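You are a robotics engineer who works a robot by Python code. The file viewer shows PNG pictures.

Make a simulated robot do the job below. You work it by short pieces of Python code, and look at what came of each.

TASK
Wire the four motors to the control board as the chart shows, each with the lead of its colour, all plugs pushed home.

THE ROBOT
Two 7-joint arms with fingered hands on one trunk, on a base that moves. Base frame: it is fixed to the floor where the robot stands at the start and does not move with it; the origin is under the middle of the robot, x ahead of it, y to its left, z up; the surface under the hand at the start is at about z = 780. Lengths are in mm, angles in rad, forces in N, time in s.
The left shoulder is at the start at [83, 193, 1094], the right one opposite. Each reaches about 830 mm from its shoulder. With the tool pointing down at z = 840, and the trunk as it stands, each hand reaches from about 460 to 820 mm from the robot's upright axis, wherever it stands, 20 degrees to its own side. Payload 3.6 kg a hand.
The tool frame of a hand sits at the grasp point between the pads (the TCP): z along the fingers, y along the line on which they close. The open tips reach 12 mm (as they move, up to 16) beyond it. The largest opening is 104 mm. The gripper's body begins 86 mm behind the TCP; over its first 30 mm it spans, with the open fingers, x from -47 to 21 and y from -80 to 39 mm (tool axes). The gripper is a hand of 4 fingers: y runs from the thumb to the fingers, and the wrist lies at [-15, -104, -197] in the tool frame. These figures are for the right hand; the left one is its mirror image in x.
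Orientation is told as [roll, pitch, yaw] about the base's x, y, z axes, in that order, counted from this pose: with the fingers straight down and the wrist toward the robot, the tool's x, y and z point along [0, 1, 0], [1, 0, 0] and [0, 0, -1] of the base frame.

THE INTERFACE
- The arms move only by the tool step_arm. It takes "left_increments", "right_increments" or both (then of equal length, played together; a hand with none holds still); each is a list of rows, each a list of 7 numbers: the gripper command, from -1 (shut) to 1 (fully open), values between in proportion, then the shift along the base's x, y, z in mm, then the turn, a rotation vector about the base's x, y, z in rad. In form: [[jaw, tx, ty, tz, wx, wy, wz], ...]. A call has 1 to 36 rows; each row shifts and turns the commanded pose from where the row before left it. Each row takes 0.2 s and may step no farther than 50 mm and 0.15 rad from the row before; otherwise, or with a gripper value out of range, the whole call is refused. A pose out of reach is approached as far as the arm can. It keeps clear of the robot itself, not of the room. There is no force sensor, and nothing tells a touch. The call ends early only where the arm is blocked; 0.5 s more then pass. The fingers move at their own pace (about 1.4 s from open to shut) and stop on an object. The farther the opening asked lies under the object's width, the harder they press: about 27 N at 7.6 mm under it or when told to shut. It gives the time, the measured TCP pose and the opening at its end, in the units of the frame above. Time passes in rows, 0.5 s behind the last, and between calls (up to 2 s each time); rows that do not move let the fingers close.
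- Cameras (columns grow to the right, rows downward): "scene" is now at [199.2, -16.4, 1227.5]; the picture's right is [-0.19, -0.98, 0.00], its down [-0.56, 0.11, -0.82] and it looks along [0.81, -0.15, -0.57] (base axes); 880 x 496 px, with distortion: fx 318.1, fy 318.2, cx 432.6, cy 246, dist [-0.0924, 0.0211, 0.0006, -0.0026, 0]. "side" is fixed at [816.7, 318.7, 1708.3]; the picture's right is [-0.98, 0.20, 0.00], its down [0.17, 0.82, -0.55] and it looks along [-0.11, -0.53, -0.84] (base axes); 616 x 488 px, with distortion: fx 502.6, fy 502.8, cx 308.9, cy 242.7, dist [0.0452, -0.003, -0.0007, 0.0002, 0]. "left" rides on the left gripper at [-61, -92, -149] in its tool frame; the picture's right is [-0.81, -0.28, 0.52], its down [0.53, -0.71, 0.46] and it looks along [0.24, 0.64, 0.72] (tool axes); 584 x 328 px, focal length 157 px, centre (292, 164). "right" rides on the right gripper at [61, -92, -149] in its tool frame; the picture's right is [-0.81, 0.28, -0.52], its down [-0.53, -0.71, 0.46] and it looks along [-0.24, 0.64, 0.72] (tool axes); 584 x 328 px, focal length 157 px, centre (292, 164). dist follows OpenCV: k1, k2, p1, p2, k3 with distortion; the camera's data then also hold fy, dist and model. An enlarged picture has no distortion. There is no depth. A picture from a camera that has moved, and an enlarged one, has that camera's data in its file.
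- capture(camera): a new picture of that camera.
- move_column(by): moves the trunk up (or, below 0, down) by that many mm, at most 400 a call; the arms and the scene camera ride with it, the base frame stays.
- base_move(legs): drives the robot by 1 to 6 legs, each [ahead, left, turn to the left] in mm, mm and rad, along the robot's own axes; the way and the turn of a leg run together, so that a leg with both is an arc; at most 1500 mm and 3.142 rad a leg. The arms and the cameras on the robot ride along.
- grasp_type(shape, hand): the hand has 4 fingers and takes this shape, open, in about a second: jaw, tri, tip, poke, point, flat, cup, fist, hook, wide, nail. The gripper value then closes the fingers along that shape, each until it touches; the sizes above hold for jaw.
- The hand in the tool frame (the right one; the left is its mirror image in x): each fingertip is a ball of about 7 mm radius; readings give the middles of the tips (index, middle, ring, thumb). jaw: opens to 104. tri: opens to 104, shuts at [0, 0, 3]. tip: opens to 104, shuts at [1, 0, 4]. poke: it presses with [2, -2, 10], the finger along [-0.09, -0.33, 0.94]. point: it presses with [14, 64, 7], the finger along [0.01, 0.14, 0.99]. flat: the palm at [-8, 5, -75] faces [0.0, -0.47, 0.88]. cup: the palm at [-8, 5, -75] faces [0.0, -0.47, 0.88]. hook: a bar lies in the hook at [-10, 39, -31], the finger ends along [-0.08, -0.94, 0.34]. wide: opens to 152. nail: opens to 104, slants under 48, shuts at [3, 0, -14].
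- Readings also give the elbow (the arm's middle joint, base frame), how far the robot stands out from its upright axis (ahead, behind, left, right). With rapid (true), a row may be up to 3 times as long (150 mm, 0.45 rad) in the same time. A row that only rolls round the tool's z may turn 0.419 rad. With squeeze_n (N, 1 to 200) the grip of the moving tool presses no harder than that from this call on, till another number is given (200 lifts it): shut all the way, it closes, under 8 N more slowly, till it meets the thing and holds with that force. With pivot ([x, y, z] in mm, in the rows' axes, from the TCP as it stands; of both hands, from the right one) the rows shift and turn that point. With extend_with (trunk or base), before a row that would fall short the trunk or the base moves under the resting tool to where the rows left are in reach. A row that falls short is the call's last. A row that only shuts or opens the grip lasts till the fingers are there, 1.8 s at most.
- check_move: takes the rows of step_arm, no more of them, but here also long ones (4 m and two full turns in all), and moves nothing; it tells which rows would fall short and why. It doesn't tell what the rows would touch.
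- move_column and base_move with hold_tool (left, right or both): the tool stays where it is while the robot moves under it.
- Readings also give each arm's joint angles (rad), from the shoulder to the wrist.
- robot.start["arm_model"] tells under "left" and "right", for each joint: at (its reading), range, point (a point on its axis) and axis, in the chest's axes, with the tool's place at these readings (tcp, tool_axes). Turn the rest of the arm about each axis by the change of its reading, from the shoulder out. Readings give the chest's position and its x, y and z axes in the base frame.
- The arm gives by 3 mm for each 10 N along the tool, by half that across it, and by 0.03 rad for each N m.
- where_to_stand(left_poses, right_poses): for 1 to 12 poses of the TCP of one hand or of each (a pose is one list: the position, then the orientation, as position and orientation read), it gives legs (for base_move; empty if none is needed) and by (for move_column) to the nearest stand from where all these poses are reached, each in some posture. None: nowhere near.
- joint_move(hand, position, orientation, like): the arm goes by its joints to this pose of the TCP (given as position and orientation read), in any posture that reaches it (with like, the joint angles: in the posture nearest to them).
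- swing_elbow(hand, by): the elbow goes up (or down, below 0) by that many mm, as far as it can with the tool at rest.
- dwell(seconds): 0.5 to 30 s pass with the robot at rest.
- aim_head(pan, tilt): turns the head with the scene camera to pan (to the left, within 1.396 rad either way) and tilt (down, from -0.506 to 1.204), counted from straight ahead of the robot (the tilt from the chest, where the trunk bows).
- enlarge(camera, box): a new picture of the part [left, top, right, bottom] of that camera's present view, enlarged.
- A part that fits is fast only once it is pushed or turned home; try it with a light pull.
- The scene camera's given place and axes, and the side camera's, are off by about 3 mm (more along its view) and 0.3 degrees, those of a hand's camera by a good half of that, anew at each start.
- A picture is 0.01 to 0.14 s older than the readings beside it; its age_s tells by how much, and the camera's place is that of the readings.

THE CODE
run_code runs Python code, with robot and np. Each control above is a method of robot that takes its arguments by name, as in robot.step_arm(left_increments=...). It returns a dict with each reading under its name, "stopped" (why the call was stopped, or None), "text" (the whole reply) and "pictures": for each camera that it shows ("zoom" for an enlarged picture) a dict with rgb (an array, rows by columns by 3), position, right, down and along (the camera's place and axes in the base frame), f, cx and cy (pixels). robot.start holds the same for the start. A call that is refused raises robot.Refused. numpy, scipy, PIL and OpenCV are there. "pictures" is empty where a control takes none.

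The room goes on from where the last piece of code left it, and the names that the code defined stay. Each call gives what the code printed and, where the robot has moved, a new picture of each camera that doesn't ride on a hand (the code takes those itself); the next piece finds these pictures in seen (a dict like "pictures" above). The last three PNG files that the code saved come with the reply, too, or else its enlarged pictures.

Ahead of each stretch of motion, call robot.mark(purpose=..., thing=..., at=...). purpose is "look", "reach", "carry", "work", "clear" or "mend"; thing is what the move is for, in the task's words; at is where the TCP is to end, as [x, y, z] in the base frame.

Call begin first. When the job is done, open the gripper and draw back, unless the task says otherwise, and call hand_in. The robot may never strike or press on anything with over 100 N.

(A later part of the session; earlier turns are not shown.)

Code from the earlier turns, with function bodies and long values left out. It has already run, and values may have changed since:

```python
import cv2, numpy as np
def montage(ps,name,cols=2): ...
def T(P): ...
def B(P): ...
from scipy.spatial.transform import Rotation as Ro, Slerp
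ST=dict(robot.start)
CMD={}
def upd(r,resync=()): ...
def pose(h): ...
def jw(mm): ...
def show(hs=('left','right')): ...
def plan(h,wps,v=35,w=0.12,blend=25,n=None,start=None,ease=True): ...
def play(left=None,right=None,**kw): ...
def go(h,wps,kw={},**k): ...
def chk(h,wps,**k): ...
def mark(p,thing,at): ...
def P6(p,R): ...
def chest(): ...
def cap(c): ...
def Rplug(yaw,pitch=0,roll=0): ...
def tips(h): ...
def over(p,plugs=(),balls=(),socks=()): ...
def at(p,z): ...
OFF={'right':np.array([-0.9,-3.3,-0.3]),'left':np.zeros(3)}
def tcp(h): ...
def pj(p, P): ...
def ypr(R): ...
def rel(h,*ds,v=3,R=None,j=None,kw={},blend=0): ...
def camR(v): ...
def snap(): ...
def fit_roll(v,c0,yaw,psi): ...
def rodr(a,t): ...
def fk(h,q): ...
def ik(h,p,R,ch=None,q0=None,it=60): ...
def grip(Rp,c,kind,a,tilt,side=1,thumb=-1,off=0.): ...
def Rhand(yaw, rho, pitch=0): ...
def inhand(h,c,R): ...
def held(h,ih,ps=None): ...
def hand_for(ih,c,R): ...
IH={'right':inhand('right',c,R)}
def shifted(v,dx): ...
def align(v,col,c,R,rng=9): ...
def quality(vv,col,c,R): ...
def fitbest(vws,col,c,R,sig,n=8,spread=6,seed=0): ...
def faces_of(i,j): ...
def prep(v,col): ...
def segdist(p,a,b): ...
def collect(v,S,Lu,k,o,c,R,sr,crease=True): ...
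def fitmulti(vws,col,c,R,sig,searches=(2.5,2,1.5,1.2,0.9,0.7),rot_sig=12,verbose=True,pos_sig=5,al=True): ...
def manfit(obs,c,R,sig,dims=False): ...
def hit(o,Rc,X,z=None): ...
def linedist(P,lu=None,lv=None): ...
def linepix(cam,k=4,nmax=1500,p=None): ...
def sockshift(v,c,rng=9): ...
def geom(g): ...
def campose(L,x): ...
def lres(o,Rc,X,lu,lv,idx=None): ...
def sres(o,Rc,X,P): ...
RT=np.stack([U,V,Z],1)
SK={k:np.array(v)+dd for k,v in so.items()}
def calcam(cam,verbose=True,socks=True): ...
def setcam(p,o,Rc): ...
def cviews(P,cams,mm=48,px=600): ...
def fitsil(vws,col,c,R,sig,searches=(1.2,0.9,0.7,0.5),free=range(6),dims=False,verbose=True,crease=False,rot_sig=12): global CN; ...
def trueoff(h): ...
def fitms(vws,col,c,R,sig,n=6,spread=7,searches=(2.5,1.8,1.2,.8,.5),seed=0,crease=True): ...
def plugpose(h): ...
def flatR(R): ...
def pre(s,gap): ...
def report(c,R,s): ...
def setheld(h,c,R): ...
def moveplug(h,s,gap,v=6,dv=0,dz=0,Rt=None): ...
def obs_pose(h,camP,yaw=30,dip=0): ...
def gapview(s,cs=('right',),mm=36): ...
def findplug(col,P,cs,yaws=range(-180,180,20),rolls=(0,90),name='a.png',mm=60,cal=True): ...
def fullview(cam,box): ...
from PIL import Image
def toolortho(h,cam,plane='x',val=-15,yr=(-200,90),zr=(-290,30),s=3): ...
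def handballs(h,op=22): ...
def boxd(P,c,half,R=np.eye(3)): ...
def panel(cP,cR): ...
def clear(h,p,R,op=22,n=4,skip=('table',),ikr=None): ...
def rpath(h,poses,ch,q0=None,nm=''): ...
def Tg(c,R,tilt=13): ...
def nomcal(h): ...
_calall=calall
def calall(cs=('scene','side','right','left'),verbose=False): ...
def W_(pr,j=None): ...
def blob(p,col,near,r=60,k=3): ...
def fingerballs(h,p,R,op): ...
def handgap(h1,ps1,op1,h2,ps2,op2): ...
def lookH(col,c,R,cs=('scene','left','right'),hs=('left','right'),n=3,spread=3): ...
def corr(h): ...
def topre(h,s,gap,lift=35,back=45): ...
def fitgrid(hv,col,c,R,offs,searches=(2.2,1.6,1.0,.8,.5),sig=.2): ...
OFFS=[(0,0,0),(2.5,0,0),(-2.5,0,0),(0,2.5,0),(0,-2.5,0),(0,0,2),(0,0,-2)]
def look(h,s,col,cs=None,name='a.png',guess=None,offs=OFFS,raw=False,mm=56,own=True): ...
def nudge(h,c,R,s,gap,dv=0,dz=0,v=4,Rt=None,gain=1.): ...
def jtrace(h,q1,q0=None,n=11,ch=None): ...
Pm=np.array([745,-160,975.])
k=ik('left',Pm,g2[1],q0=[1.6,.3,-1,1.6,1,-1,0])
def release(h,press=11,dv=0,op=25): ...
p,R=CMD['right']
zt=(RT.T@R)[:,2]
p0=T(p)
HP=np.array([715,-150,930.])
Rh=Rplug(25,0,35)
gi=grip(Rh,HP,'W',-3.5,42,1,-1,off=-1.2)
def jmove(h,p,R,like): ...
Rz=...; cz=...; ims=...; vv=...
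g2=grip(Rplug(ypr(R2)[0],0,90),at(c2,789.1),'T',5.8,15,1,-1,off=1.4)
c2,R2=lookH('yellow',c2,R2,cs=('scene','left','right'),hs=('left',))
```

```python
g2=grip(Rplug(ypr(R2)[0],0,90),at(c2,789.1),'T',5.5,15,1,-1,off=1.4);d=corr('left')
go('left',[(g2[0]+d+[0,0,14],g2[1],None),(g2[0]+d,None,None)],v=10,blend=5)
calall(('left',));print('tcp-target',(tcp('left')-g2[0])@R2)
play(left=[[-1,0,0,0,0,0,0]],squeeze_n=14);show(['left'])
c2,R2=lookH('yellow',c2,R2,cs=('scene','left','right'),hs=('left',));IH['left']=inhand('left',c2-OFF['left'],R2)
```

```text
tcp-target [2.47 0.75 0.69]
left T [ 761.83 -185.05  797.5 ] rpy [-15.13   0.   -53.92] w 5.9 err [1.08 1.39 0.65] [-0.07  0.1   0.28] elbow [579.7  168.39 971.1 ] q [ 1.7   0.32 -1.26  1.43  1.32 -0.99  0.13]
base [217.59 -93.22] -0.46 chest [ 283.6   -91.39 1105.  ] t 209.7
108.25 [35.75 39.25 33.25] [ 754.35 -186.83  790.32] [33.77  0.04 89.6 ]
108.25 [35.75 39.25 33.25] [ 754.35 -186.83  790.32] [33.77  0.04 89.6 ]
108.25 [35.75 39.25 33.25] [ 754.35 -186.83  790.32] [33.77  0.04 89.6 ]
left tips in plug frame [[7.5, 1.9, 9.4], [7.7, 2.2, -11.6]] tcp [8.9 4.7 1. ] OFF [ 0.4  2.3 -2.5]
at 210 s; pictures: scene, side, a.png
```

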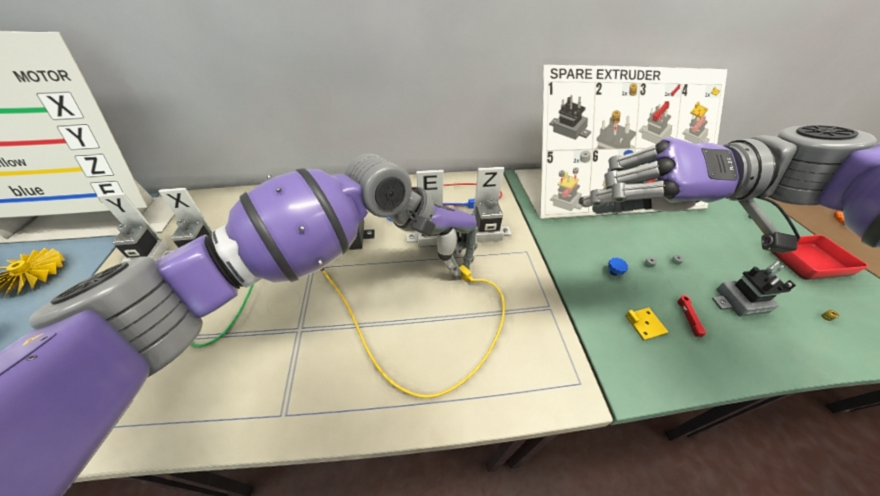

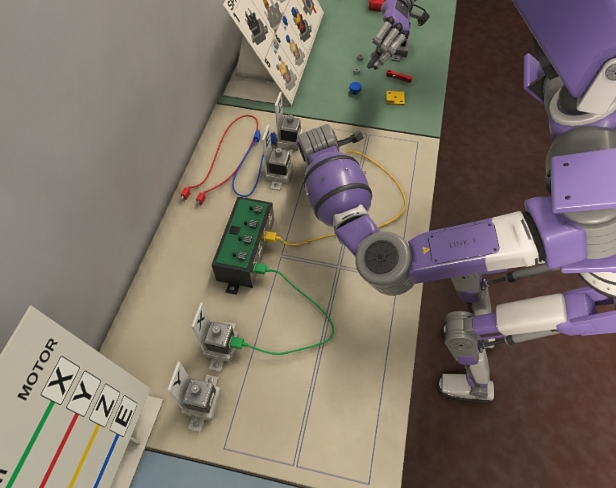

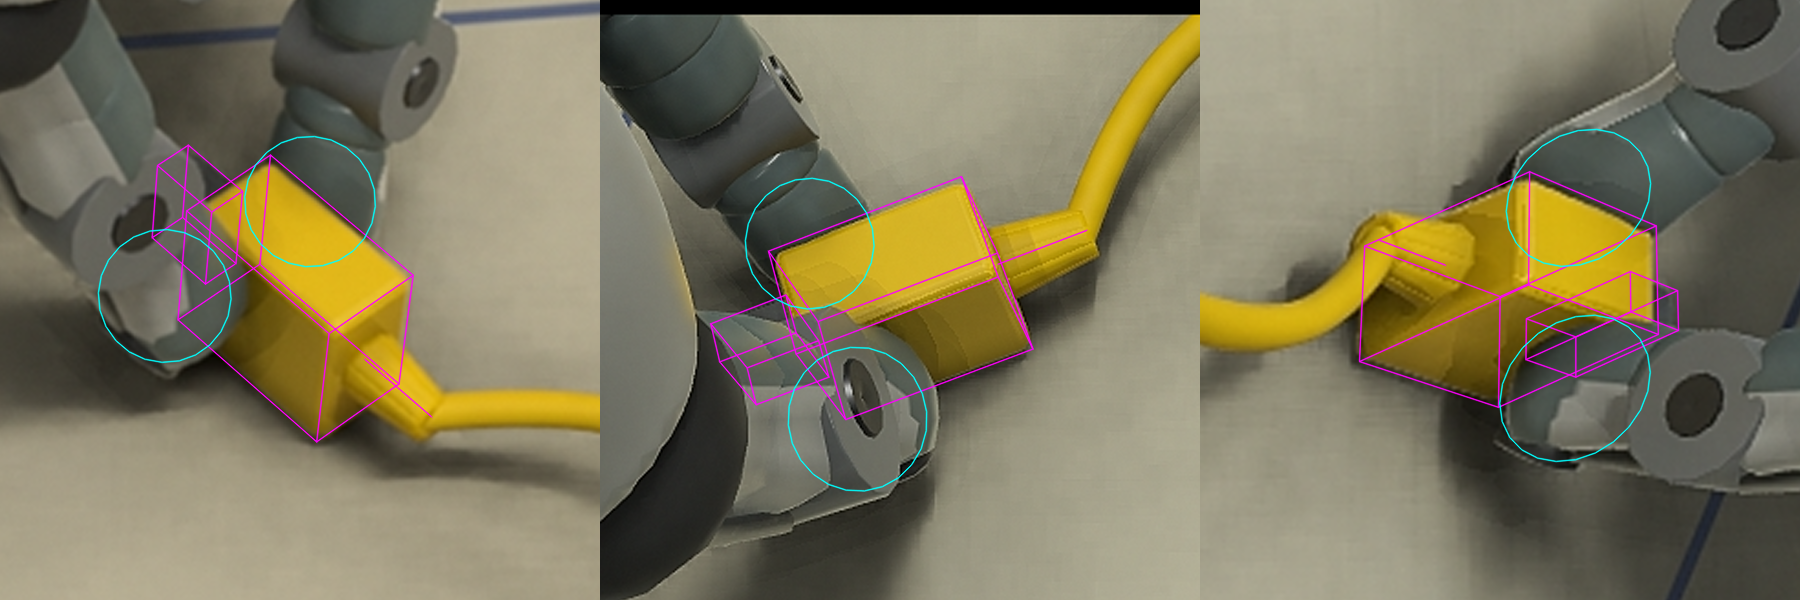

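```python
mark('carry','second yellow plug to the hand-over',HP)
pL,RL=hand_for(IH['left'],HP,Rh);p0=T(CMD['left'][0])
gi=grip(Rplug(25,-4,35),HP,'W',-3.5,42,1,-1,off=-1.2);zt=(RT.T@gi[1])[:,2]
L=plan('left',[(p0+[-5,0,45],None,None),(pL,RL,None)],v=25,w=0.1)
Rr=plan('right',[(gi[0]-80*zt,gi[1],jw(29)),(gi[0]-28*zt,None,None)],n=len(L)+2)
play(left=L,right=Rr);show()
cH,RH=lookH('yellow',*plugpose('left'),n=5,spread=5)
```

```text
left T [ 723.12 -141.68  934.  ] rpy [-18.28 -54.43 -61.02] w 5.3 err [1.49 1.6  0.5 ] [0.11 0.02 0.04] elbow [472.1  256.51 883.1 ] q [ 1.16  0.58 -0.68  1.84  2.   -0.61 -0.88]
right T [ 698.75 -175.82  947.5 ] rpy [-46.81 -34.66 117.85] w 27.2 err [ 1.87 -3.17  0.9 ] [-0.24 -0.06  0.1 ] elbow [ 450.62 -560.6  1102.1 ] q [ 2.27  1.16 -2.02  1.95  0.17  0.66  0.53]
base [217.55 -93.13] -0.46 chest [ 283.37  -91.6  1105.  ] t 213.4
75.75 [24.5  27.5  23.75] [ 717.47 -147.82  927.88] [26.71 -2.06 33.91]
75.25 [24.   27.5  23.75] [ 717.47 -147.82  927.88] [26.75 -2.06 33.9 ]
75.25 [24.   27.5  23.75] [ 717.47 -147.82  927.88] [26.71 -2.05 33.9 ]
left tips in plug frame [[6.5, 3.1, 10.4], [6.5, 3.8, -10.6]] tcp [7.8 6.  2. ] OFF [-0.5  0.7 -0.8]
right tips in plug frame [[-28.3, 19.5, 22.1], [-28.4, -23.0, 23.4]] tcp [-30.1  -1.3  24.7] OFF [-2.1  0.9 -1. ]
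at 213 s; pictures: scene, side, a.png
```

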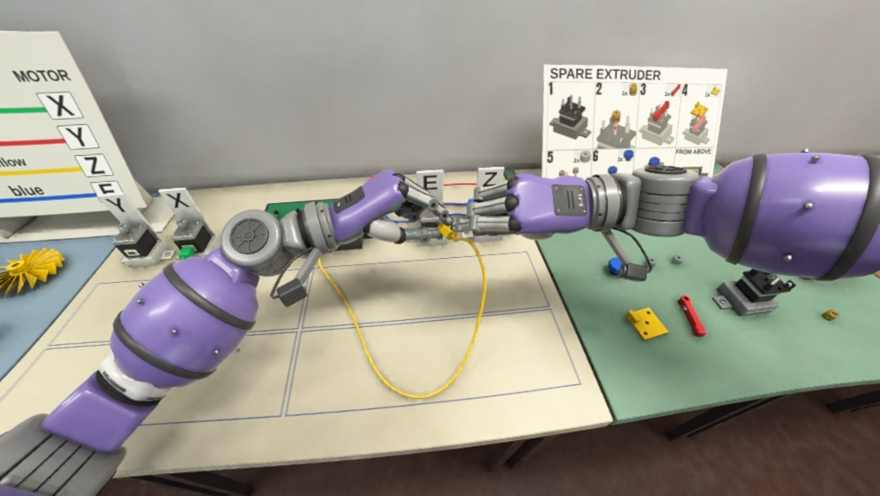

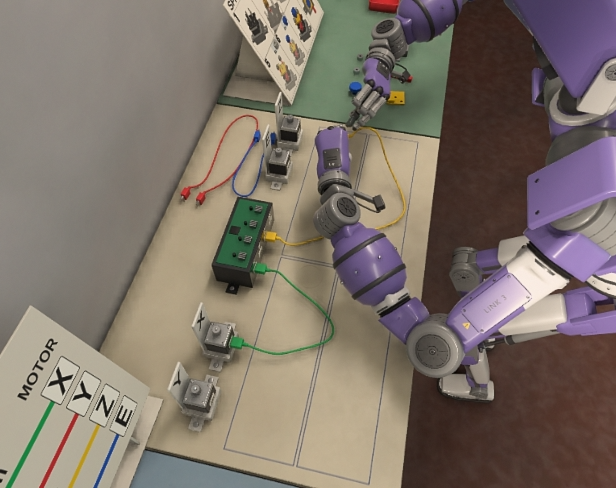

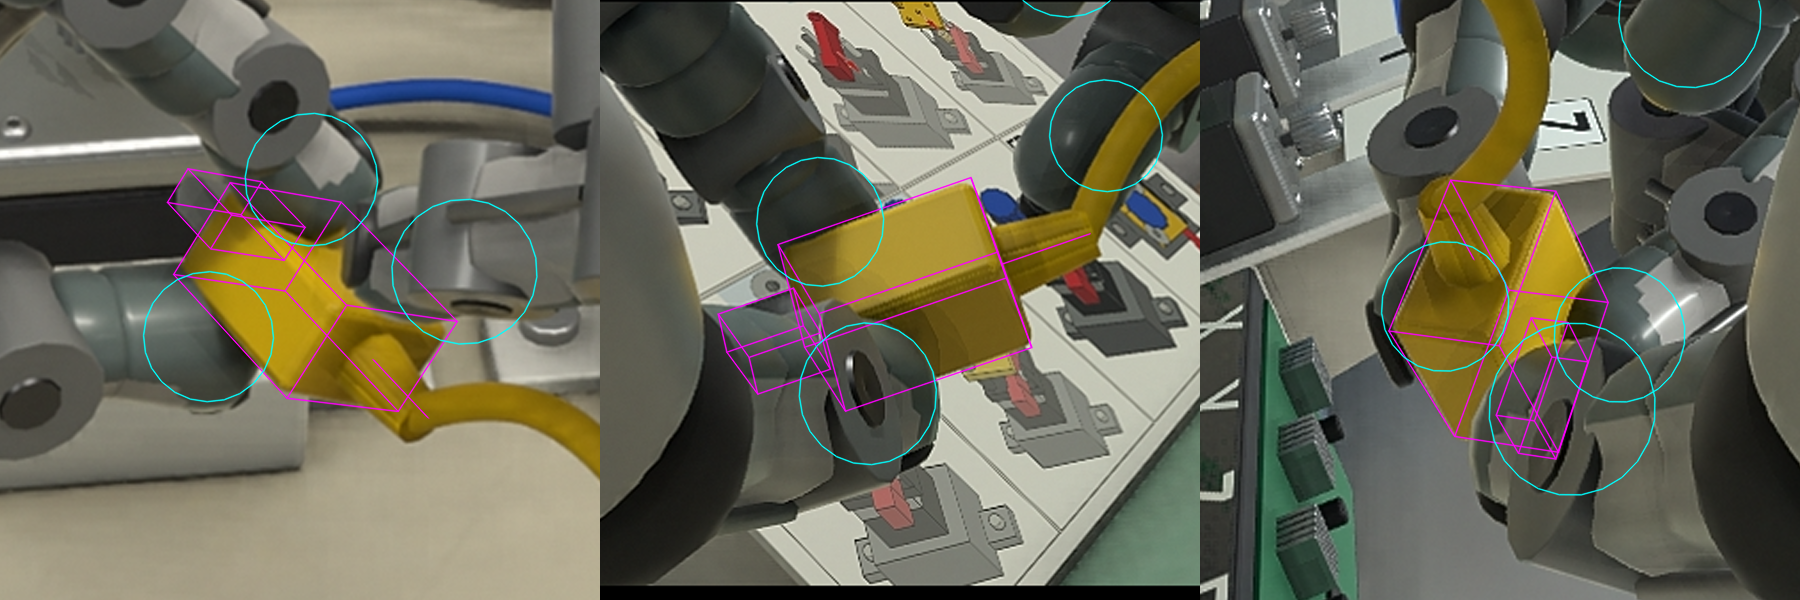

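```python
gi=grip(RH,cH,'W',-4.7,42,1,-1,off=0.0);zt=(RT.T@gi[1])[:,2]
mark('reach','second yellow plug: take it over by its narrow sides',gi[0])
d=corr('right');go('right',[(gi[0]-16*zt+d,gi[1],None),(gi[0]+d,None,None)],v=8,blend=4,kw=dict(squeeze_n=200));show(['right'])
cH,RH=lookH('yellow',cH,RH,cs=('left','right'))
```

```text
right T [ 713.14 -153.16  931.  ] rpy [-44.63 -33.92 118.14] w 27.2 err [ 1.28 -2.88  0.97] [ 0.09 -0.09 -0.03] elbow [ 476.54 -544.83 1096.5 ] q [ 2.24  1.04 -2.    1.87  0.18  0.65  0.54]
base [217.55 -93.13] -0.46 chest [ 283.37  -91.6  1105.  ] t 214.9
45.25 [17.5  27.75] [ 717.26 -147.56  927.87] [28.6  -1.53 33.39]
45.25 [17.5  27.75] [ 717.26 -147.56  927.87] [28.6  -1.53 33.39]
41.75 [16.   25.75] [ 717.31 -147.53  927.89] [29.16 -1.57 33.61]
left tips in plug frame [[6.4, 2.7, 10.7], [6.9, 3.6, -10.3]] tcp [8.  5.7 2.4] OFF [-0.6  0.8 -0.8]
right tips in plug frame [[-4.3, 20.0, 0.3], [-5.1, -22.5, 1.9]] tcp [-6.4 -0.8  3. ] OFF [-0.4  0.5 -1.2]
at 215 s; pictures: scene, side, a.png
```

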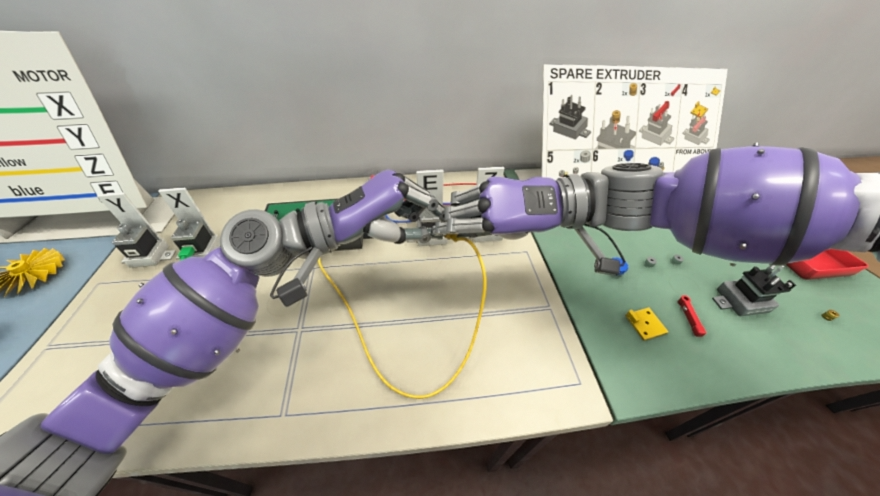

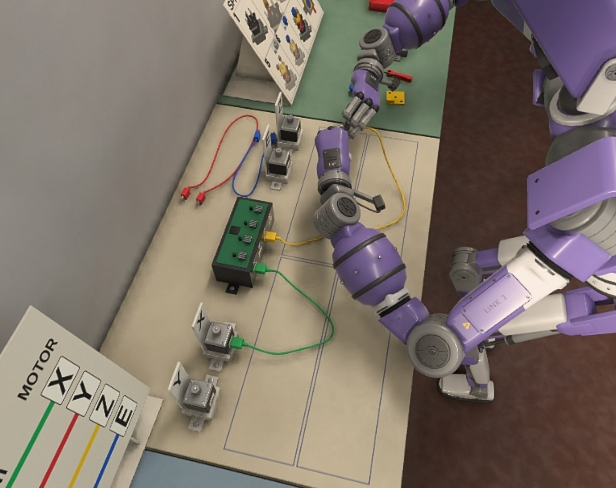

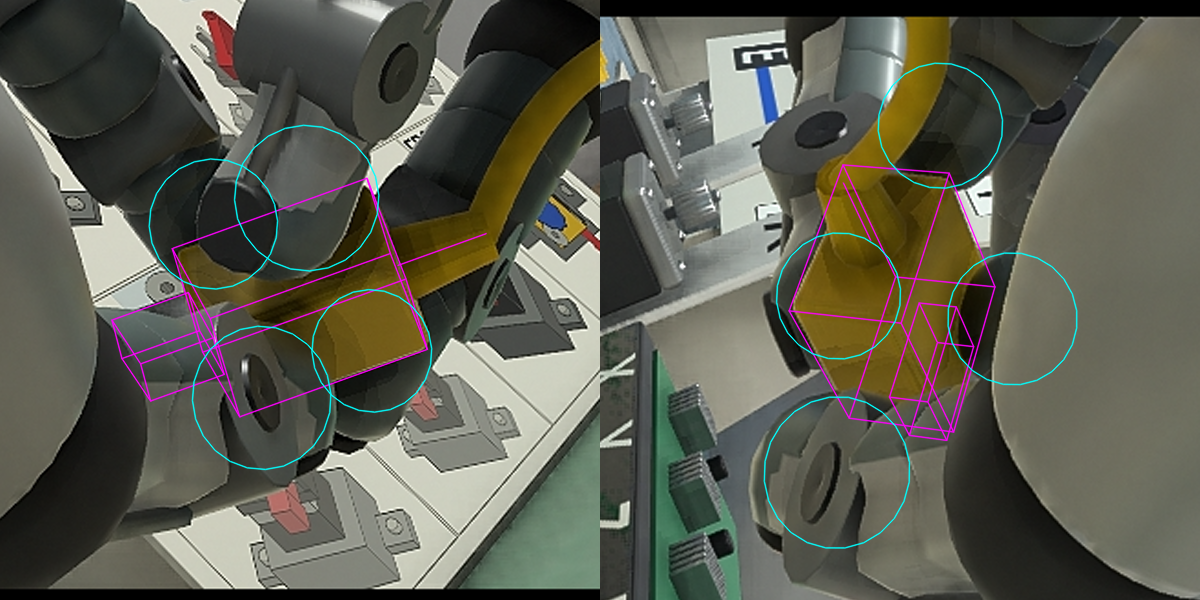

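```python
rel('right',RH@np.array([0,0.8,-0.5]),v=3,j=jw(24))
play(right=[[-1,0,0,0,0,0,0]],squeeze_n=200);show(['right'])
cH,RH=lookH('yellow',cH,RH,cs=('left','right'))
def camrel(h,R): return (RT.T@R)@np.array([61 if h=='right' else -61,-92,-149.])
def campix(h,p,R,P):
    Rt=RT.T@R;o=p+camrel(h,R);s=1 if h=='right' else -1;d=(np.array(P)-o)@Rt
    r,dn,al=np.array([-.81,.28*s,-.52*s]),np.array([-.53*s,-.71,.46]),np.array([-.24*s,.64,.72]);return np.array([292+157*(d@r)/(d@al),164+157*(d@dn)/(d@al)]).round()
R=CMD['left'][1];print(camrel('left',R))
for camP in([775,60,880],[765,40,880]):
    p=np.array(camP)-camrel('left',R);print(p,campix('left',p,R,SK['mZ']),campix('left',p,R,p));rpath('left',[(p,R)],chest())
```

```text
right T [ 712.9  -152.61  930.5 ] rpy [-44.69 -33.98 118.31] w 19.7 err [ 1.49 -3.16  0.45] [ 0.17 -0.11  0.11] elbow [ 477.71 -543.54 1096.8 ] q [ 2.24  1.04 -2.    1.88  0.18  0.65  0.54]
base [217.55 -93.13] -0.46 chest [ 283.33  -91.51 1105.  ] t 216.3
27.5 [20.75  6.75] [ 719.49 -152.3   927.49] [19.99 -1.71 34.53]
22.0 [21.5  0.5] [ 718.23 -150.14  927.96] [21.7  -1.93 33.41]
21.25 [21.    0.25] [ 717.91 -149.61  927.97] [23.21 -1.62 33.33]
left tips in plug frame [[6.5, 8.6, 7.5], [5.1, 9.1, -13.5]] tcp [ 7.1 11.6 -1. ] OFF [-0.4  0.9 -0.7]
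right tips in plug frame [[3.9, 20.1, -0.7], [6.0, -6.6, 0.0]] tcp [4.4 7.  1.2] OFF [8.8 6.5 2.1]
[-98.92 155.78  18.25]
[873.92 -95.78 861.75] [356. 191.] [294. 195.]
 0 [874. -96. 862.] err 0.0 marg 0.55 [ 1.42  0.15 -0.25  0.77  1.91 -1.25 -1.4 ] elb [551. 137. 908.] wr [839. 124. 882.] [(-35, 'board'), (4, 'labE')]
[ 863.92 -115.78  861.75] [349. 195.] [294. 195.]
 0 [ 864. -116.  862.] err 0.0 marg 0.54 [ 1.37  0.14 -0.29  0.87  1.91 -1.18 -1.35] elb [542. 135. 896.] wr [829. 104. 882.] [(-33, 'board'), (-2, 'motE')]
at 216 s; pictures: scene, side, a.png
```

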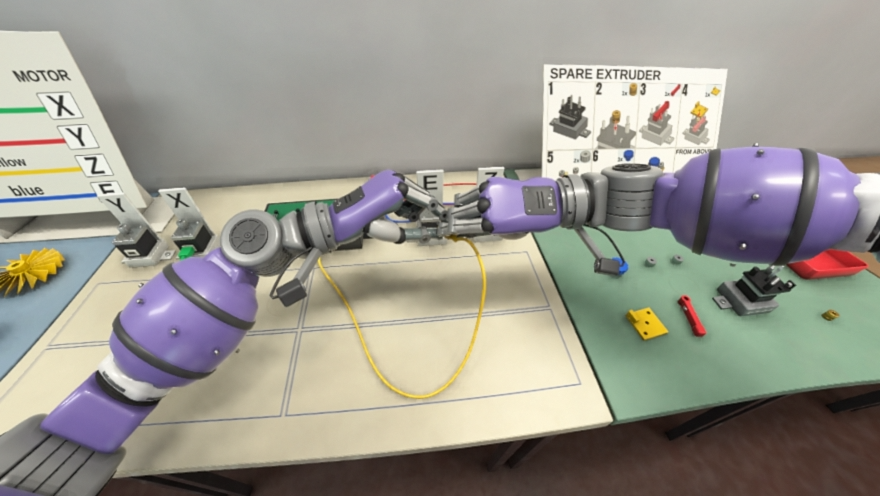

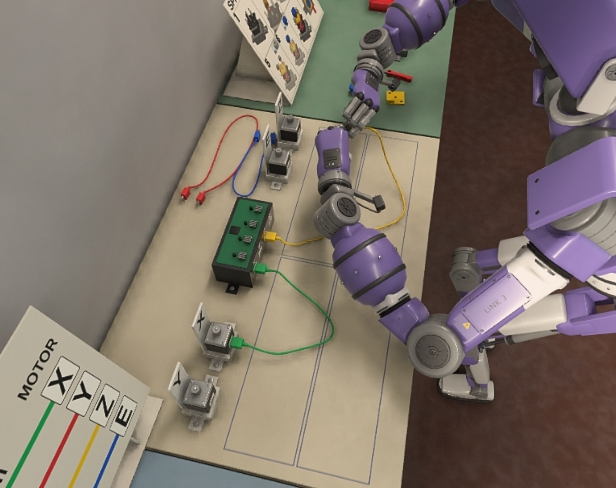

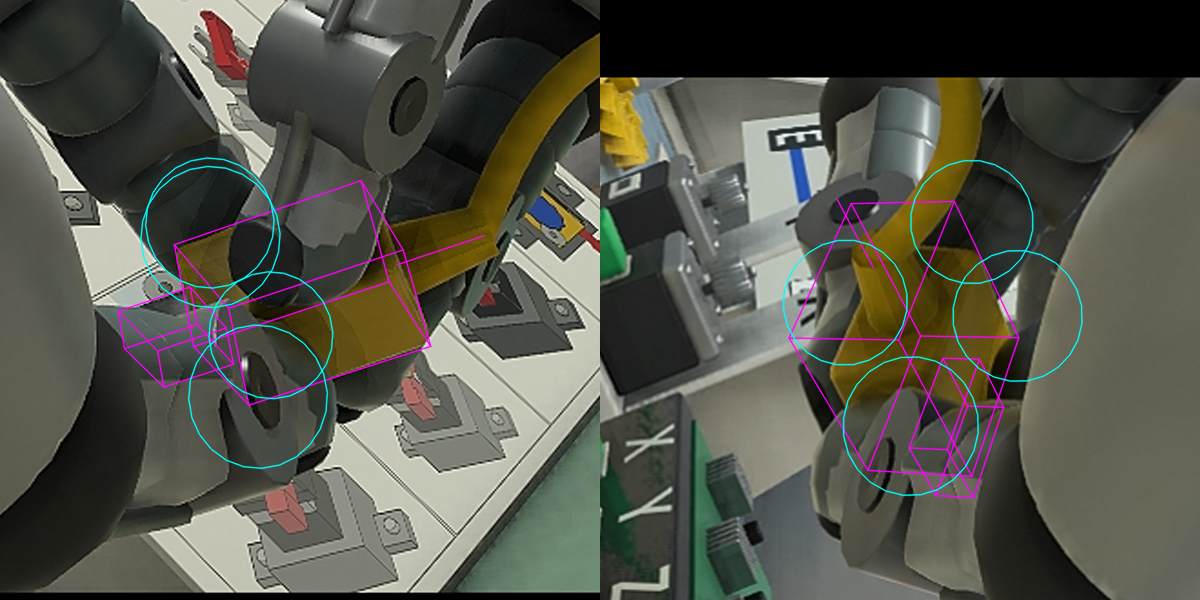

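```python
OFF['right']=np.array([-0.8,0.5,-1.2])
def calall(cs=('scene','side','right','left'),verbose=False):
    for c_ in cs:
        old=OFF[c_].copy() if c_ in OFF else None
        try:
            _calall([c_],verbose)
            if old is not None and np.linalg.norm(OFF[c_]-[-1,0.8,-1.2])>5.5: print('bad cal',c_,OFF[c_]);OFF[c_]=old;nomcal(c_)
        except ValueError: print('no lines for',c_);nomcal(c_)
cH,RH=lookH('yellow',np.array([717.3,-147.6,927.9]),Rplug(27,-2,33.5),cs=('left','right'))
p,R=CMD['left'];zt=(RT.T@R)[:,2];p0=T(p)
for ya in(25,45):
    ob=obs_pose('left',[772,50,868],ya,3);print(ob[0],campix('left',*ob,SK['mZ']));rpath('left',[(p0-45*zt,R),ob],chest());chk('left',[(p0-45*zt,None,None),(ob[0],ob[1],None)])
```

```text
bad cal right [8.75 6.26 2.04]
27.0 [ 7.75 19.25] [ 718.42 -149.7   927.44] [29.72 -1.51 30.29]
26.5 [ 7.75 18.75] [ 718.42 -149.71  927.44] [29.67 -1.51 30.29]
24.0 [11.75 12.25] [ 718.43 -148.8   927.77] [33.57 -3.6  32.05]
left tips in plug frame [[6.1, 4.7, 10.0], [6.9, 6.8, -10.9]] tcp [7.9 8.1 1.9] OFF [-0.7  0.8 -0.8]
right tips in plug frame [[-5.1, 15.1, 0.3], [-6.8, -11.7, -0.9]] tcp [-6.6  1.9  1.2] OFF [-0.8  0.5 -1.2]
[870.87 -97.61 921.12] [328. 104.]
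 0 [ 717. -106.  958.] err 0.0 marg 0.62 [ 1.03  0.47 -0.35  1.89  1.81 -0.88 -0.72] elb [451. 232. 852.] wr [683. 114. 979.] [(139, 'board'), (147, 'motE')]
 1 [871. -98. 921.] err 0.0 marg 0.56 [ 1.15  0.34 -0.44  1.6   1.57 -0.74 -2.44] elb [486. 192. 857.] wr [737.  80. 946.] [(16, 'labE'), (51, 'board')]
every row is in reach
left fingertips at the last pose, as now bent (base frame): [[751.0, -454.0, 920.0], [719.0, -400.0, 933.0], [716.0, -393.0, 950.0], [766.0, -439.0, 921.0]]
[ 814.42 -122.53  921.12] [359. 155.]
 0 [ 717. -106.  958.] err 0.0 marg 0.62 [ 1.03  0.47 -0.35  1.89  1.81 -0.88 -0.72] elb [451. 232. 852.] wr [683. 114. 979.] [(139, 'board'), (147, 'motE')]
 1 [ 814. -123.  921.] err 0.0 marg 0.38 [ 1.14  0.26 -0.32  1.54  1.74 -1.16 -2.62] elb [488. 170. 852.] wr [750.  90. 946.] [(46, 'board'), (50, 'labE')]
every row is in reach
left fingertips at the last pose, as now bent (base frame): [[687.0, -451.0, 920.0], [675.0, -390.0, 933.0], [674.0, -382.0, 950.0], [706.0, -443.0, 921.0]]
at 216 s; pictures: scene, side, a.png
```

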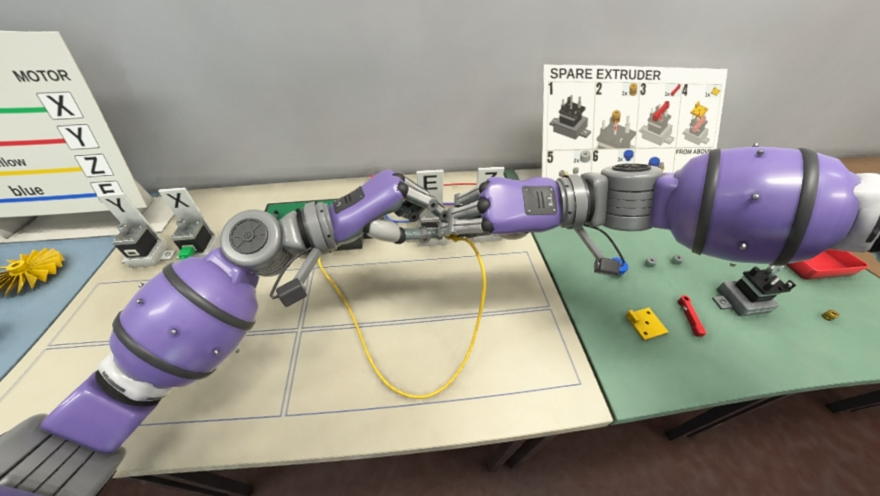

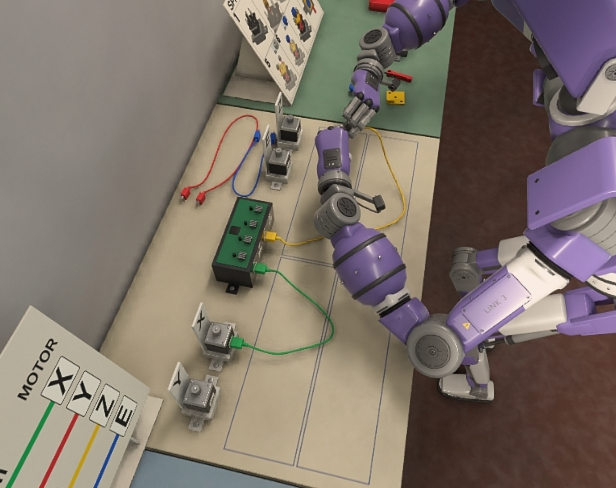

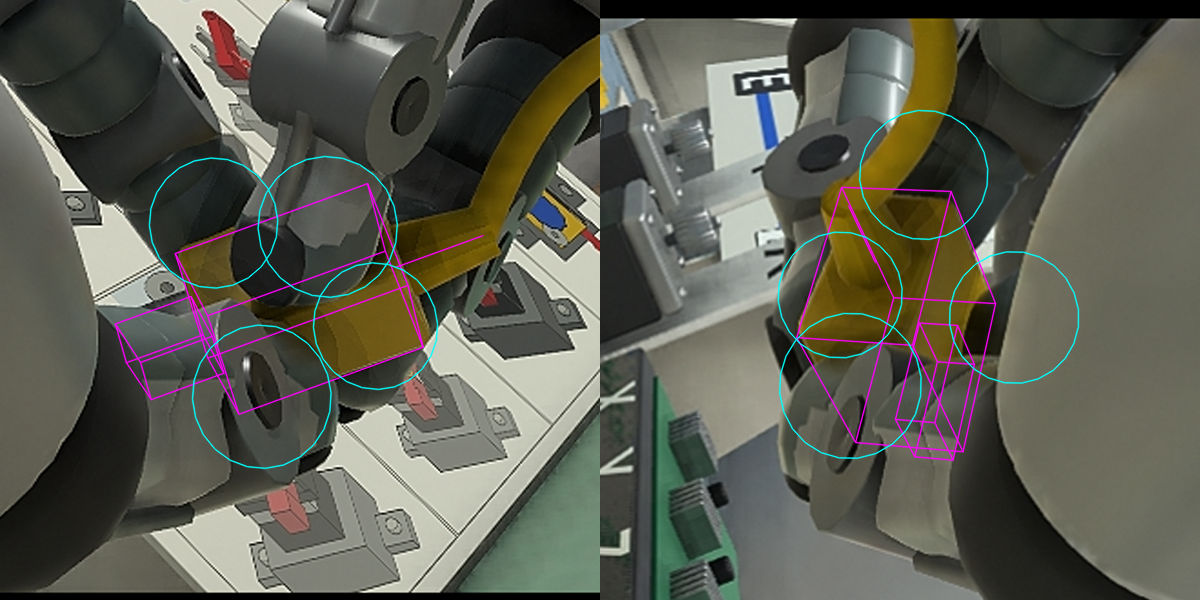

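```python
def obs2(h,camP,yaw,pitch,roll):
    if h=='left': R=grip(Rplug(yaw,pitch,roll),np.zeros(3),'T',0,15,1,-1)[1]
    else: R=grip(Rplug(-yaw,pitch,180-roll),np.zeros(3),'T',0,15,1,1)[1]
    return np.array(camP,float)-camrel(h,R),R
for ya,pi,ro in((25,-30,35),(25,-45,35),(25,-60,35),(15,-40,20),(35,-45,30)):
    ob=obs2('left',[755,50,872],ya,pi,ro);print((ya,pi,ro),campix('left',*ob,SK['mZ']));rpath('left',[ob],chest())
```

```text
(25, -30, 35) [344. 172.]
 0 [ 856. -106.  868.] err 0.0 marg 0.65 [ 1.31  0.25 -0.38  1.15  1.84 -1.12 -1.67] elb [526. 165. 885.] wr [808. 107. 919.] [(10, 'board'), (12, 'motE')]
(25, -45, 35) [342. 162.]
 0 [ 856. -105.  875.] err 0.0 marg 0.69 [ 1.29  0.29 -0.43  1.27  1.78 -1.06 -1.81] elb [520. 177. 883.] wr [794. 101. 936.] [(15, 'motE'), (25, 'labE')]
(25, -60, 35) [337. 153.]
 0 [ 855. -106.  882.] err 0.0 marg 0.73 [ 1.27  0.33 -0.47  1.39  1.72 -0.99 -1.94] elb [513. 189. 880.] wr [778.  93. 949.] [(20, 'motE'), (25, 'labE')]
(15, -40, 20) [351. 234.]
 0 [ 797. -127.  909.] err 0.0 marg 0.6 [ 1.33  0.21 -0.37  1.13  2.05 -1.41 -1.95] elb [532. 155. 888.] wr [813.  96. 925.] [(13, 'board'), (44, 'motE')]
(35, -45, 30) [359. 148.]
 0 [873. -93. 886.] err 0.0 marg 0.68 [ 1.25  0.28 -0.37  1.32  1.76 -0.97 -1.8 ] elb [512. 176. 874.] wr [786. 108. 935.] [(10, 'labE'), (31, 'motE')]
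at 216 s; pictures: none, as the robot has not moved
```

```python
ob=obs2('left',[738,50,875],25,-60,35);print(ob[0]);rpath('left',[(p0-45*zt,R),ob],chest())
mark('clear','second yellow plug: presenting hand lets go',ob[0])
play(left=[[jw(22),0,0,0,0,0,0]])
go('left',[(p0-45*zt,None,None),(ob[0]+[-55,25,35],Ro.from_matrix([R,ob[1]]).mean([.4,.6]).as_matrix(),None),(ob[0],ob[1],None)],v=30);show()
calall(('side','scene','right'));hv=cviews(cH,('side','scene','right'),mm=64)
cH,RH,vv=fitgrid(hv,'yellow',np.array([717.3,-147.6,927.9]),Rplug(27,-2,33.5),OFFS);montage([over(v,[(cH,RH)],balls=tips('right')[[0,3]]+OFF['right']) for v in vv],'a.png',3)
IH['right']=inhand('right',cH-OFF['right'],RH);print(((tips('right')[[0,3]]+OFF['right']-cH)@RH))
```

```text
[ 837.57 -106.15  884.51]
 0 [ 717. -106.  958.] err 0.0 marg 0.62 [ 1.03  0.47 -0.35  1.89  1.81 -0.88 -0.72] elb [451. 232. 852.] wr [683. 114. 979.] [(139, 'board'), (147, 'motE')]
 1 [ 838. -106.  885.] err 0.0 marg 0.73 [ 1.21  0.33 -0.43  1.49  1.66 -1.01 -1.88] elb [501. 190. 869.] wr [761.  93. 952.] [(22, 'motE'), (38, 'labE')]
left T [ 838.63 -104.53  885.6 ] rpy [  56.95  -24.18 -116.2 ] w 22.9 err [1.06 1.61 1.09] [-0.11 -0.22 -0.04] elbow [507.89 220.38 887.9 ] q [ 1.28  0.45 -0.61  1.49  1.82 -0.87 -1.92]
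right T [ 712.73 -152.47  930.6 ] rpy [-44.63 -33.92 118.2 ] w 18.8 err [ 1.32 -3.02  0.55] [ 0.09 -0.09  0.02] elbow [ 477.71 -543.54 1096.8 ] q [ 2.24  1.04 -2.    1.88  0.18  0.65  0.54]
base [217.55 -93.13] -0.46 chest [ 283.37  -91.6  1105.  ] t 220.8
bad cal right [8.08 6.27 1.69]
42.0 [26.  10.5  5.5] [ 717.61 -147.21  927.4 ] [22.65 -0.21 36.23]
41.25 [26.   10.5   4.75] [ 717.54 -147.22  927.42] [22.53 -0.16 36.23]
34.25 [23.25 -7.25 18.25] [ 719.26 -147.13  927.04] [23.99 -1.72 36.59]
[[ -6.57  12.39  -0.35]
 [ -5.72 -14.25   2.23]]
at 221 s; pictures: scene, side, a.png
```

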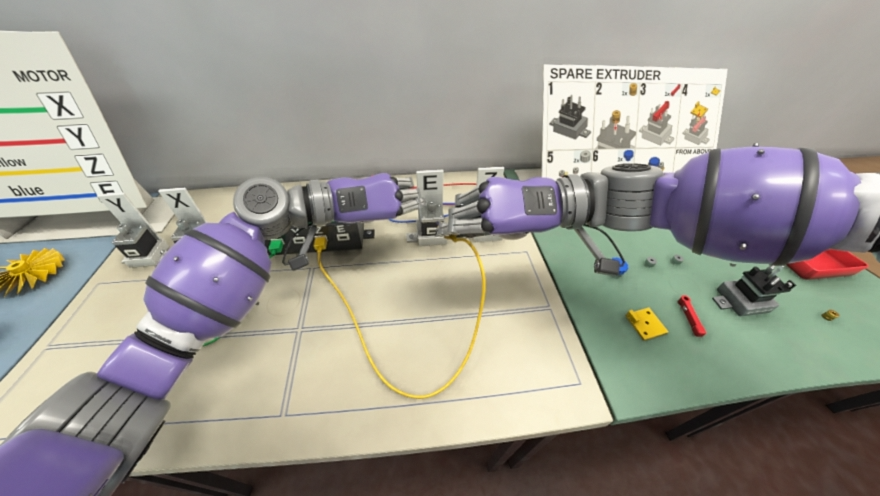

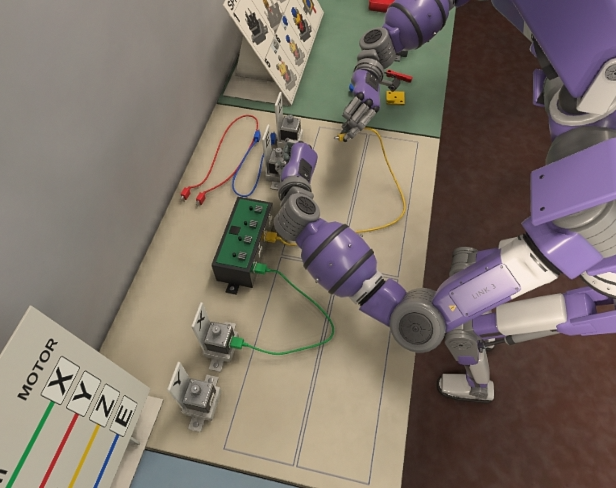

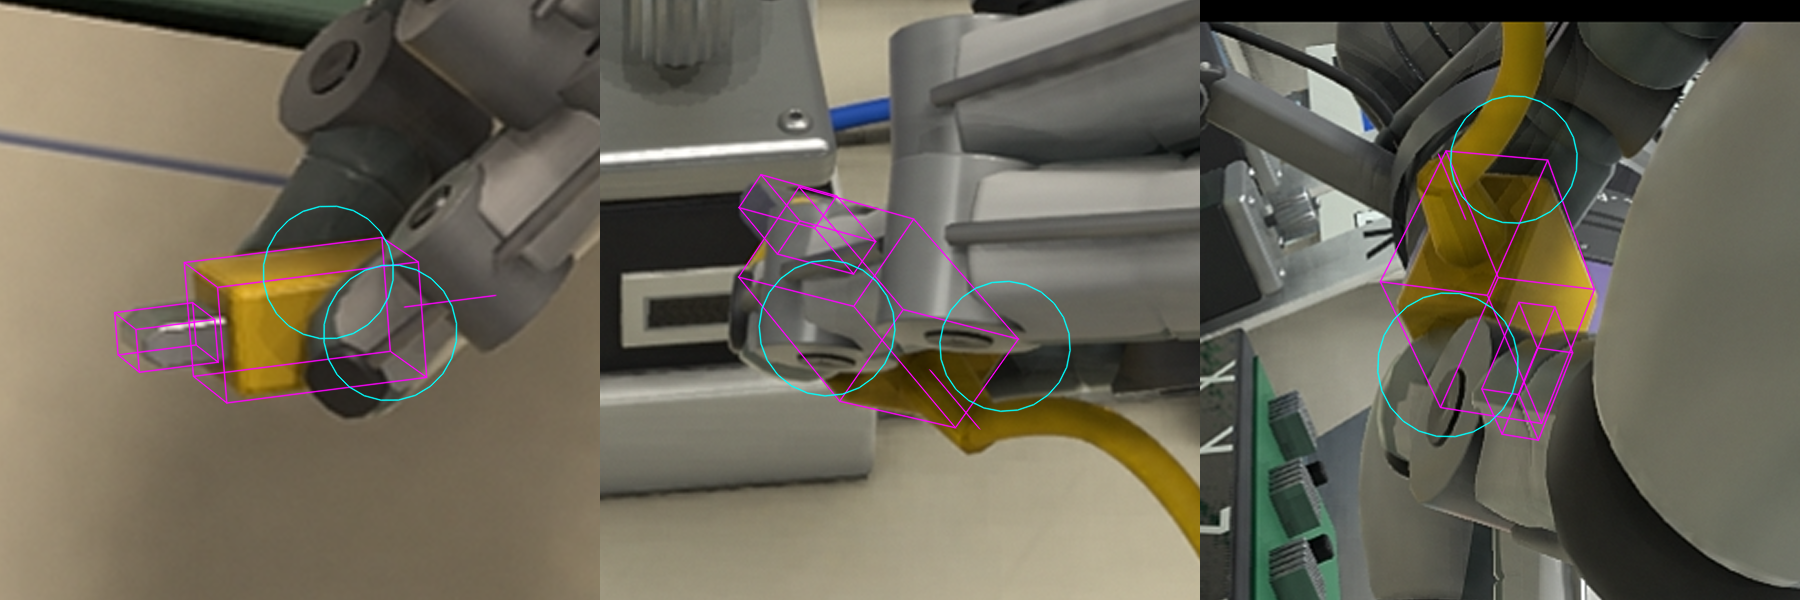

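```python
p_=cap('right');pp,RR=pose('right');print((np.array(p_['position'])-pp)@RR, (RR.T@camR(p_)).T, p_['f'],p_['cx'],p_['cy'])
print(np.array(ST['right_fingertips']),ST['right_grip_width'])
old=OFF['right'].copy();calcam('right',True);print(trueoff('right'));nomcal('right')
L_=linepix('right');im=cv2.resize(p_['rgb'],None,fx=3,fy=3,interpolation=cv2.INTER_CUBIC)
for X in L_['X']: cv2.circle(im,(int((X[0]*157+292+.5)*3),int((X[1]*157+164+.5)*3)),1,(255,0,0),-1)
Image.fromarray(im).save('a.png')
```

```text
[  58.92  -92.62 -148.4 ] [[-0.81  0.27 -0.52]
 [-0.53 -0.71  0.46]
 [-0.24  0.65  0.72]] 157.2 292.0 164.0
[[  0.7  13.    3.1]
 [ -9.1  -3.3 -58. ]
 [-24.5  -4.8 -65.6]
 [  0.6 -13.7   1.1]] 18.8
right d [ 3.55  4.32  8.09 -0.18 -0.37  2.43] shift [8.72 7.69 1.68] n 1437 [('bE', 3.31), ('mE', 1.63)]
[8.34 6.25 1.57]
at 221 s; pictures: a.png
```

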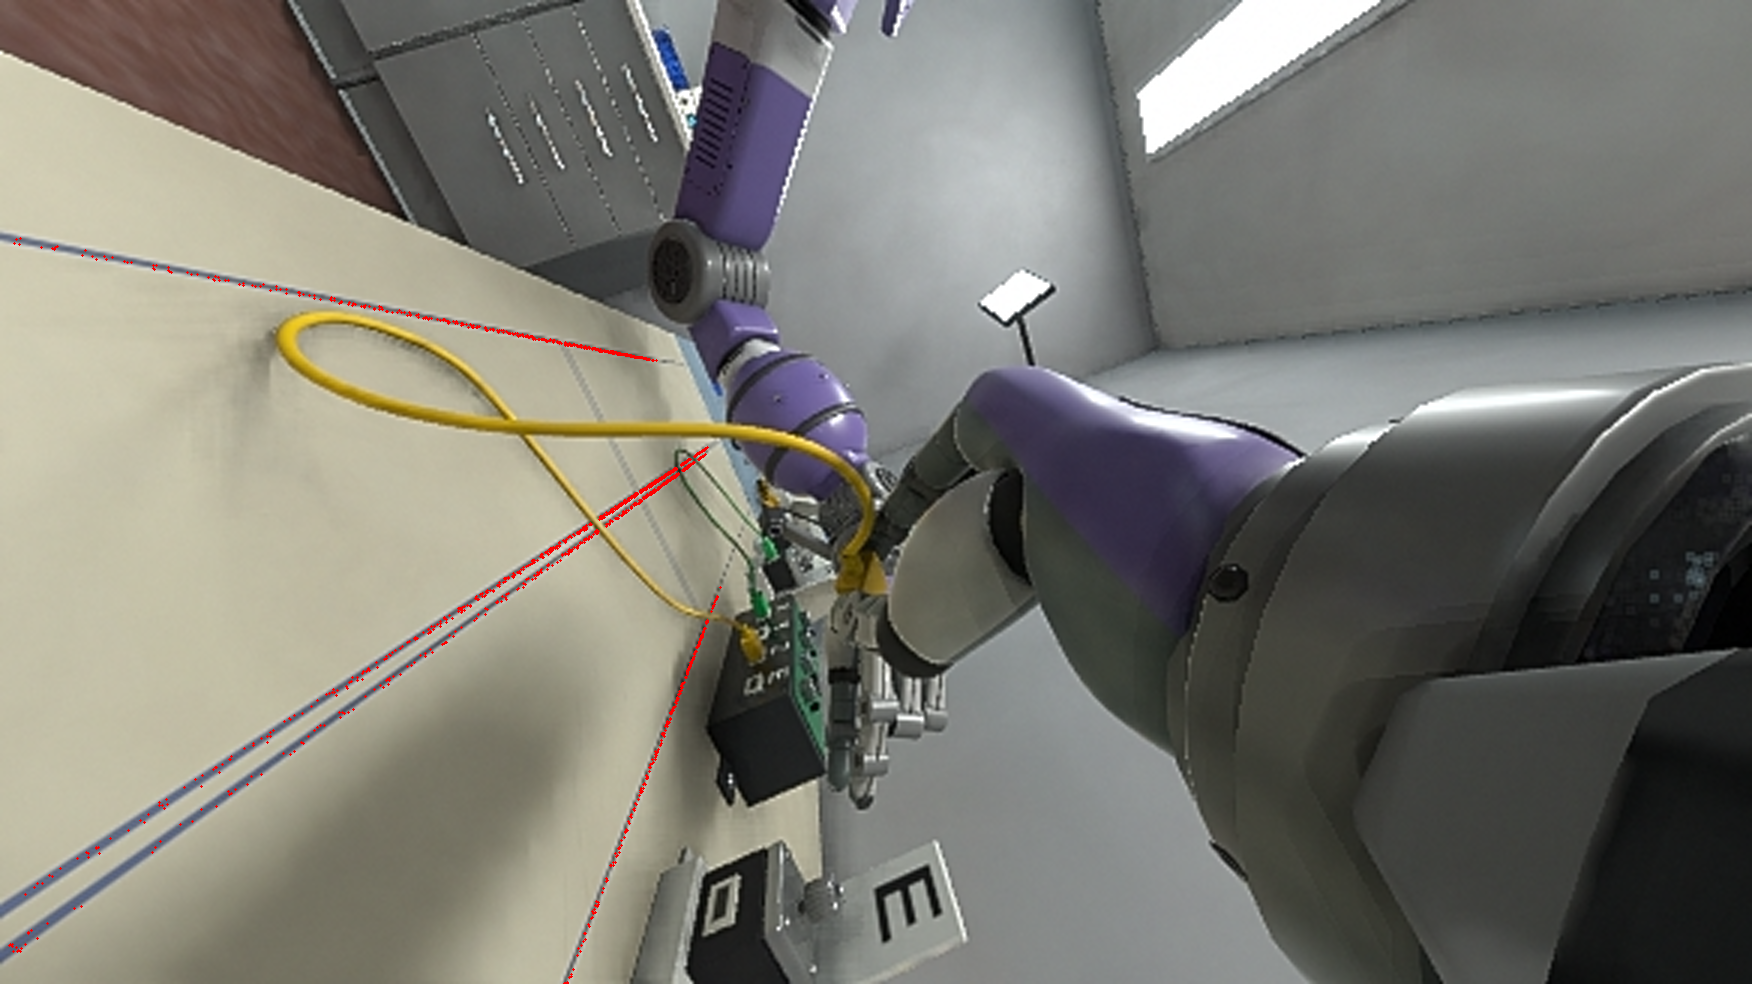

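```python
IH['right']=inhand('right',np.array([718.3,-147.2,927.3])-OFF['right'],Rplug(24,-1,35.5))
wp=topre('right','mZ',10);wp=[([735,-200,915],None,None)]+wp;wp[0]=(wp[0][0],Ro.from_matrix([CMD['right'][1],wp[1][1]]).mean([.6,.4]).as_matrix(),None)
chk('right',wp)
mark('carry','second yellow plug to motor Z',wp[-1][0])
go('right',wp,v=25,w=0.1,blend=15);show()
c,R=look('right','mZ','yellow')
```

```text
every row is in reach
right fingertips at the last pose, as now bent (base frame): [[637.0, -550.0, 816.0], [601.0, -551.0, 868.0], [608.0, -556.0, 884.0], [626.0, -574.0, 818.0]]
left T [ 838.65 -104.09  886.1 ] rpy [  56.95  -24.35 -116.2 ] w 22.9 err [1.08 2.06 1.59] [-0.27 -0.15 -0.04] elbow [509.28 218.48 886.1 ] q [ 1.27  0.45 -0.6   1.5   1.82 -0.87 -1.92]
right T [ 805.06 -253.23  817.8 ] rpy [-41.2    1.72  92.93] w 18.8 err [ 2.12 -2.15 -0.6 ] [-0.27  0.17  0.  ] elbow [ 497.51 -525.36 1116.5 ] q [ 2.34  0.95 -2.21  1.81 -1.3   0.18  1.84]
base [217.55 -93.13] -0.46 chest [ 283.34  -91.29 1105.  ] t 223.9
46.0 [23.5 22.5] [ 809.83 -250.22  815.61] [ 0.61 -0.38  1.26]
46.0 [23.5 22.5] [ 809.83 -250.22  815.61] [ 0.61 -0.38  1.26]
46.0 [23.5 22.5] [ 809.83 -250.22  815.61] [ 0.61 -0.38  1.26]
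with own [25.5  19.25 25.25]
tip - socket [-10.76   0.55  -0.46] yaw,pitch,roll [ 0.56  0.48 -2.54]
tcp [ 802.11 -250.35  818.48] cmd-tcp [ 0.83 -0.74 -0.08] OFF [-2.95  2.89  0.68]
at 224 s; pictures: scene, side, a.png
```

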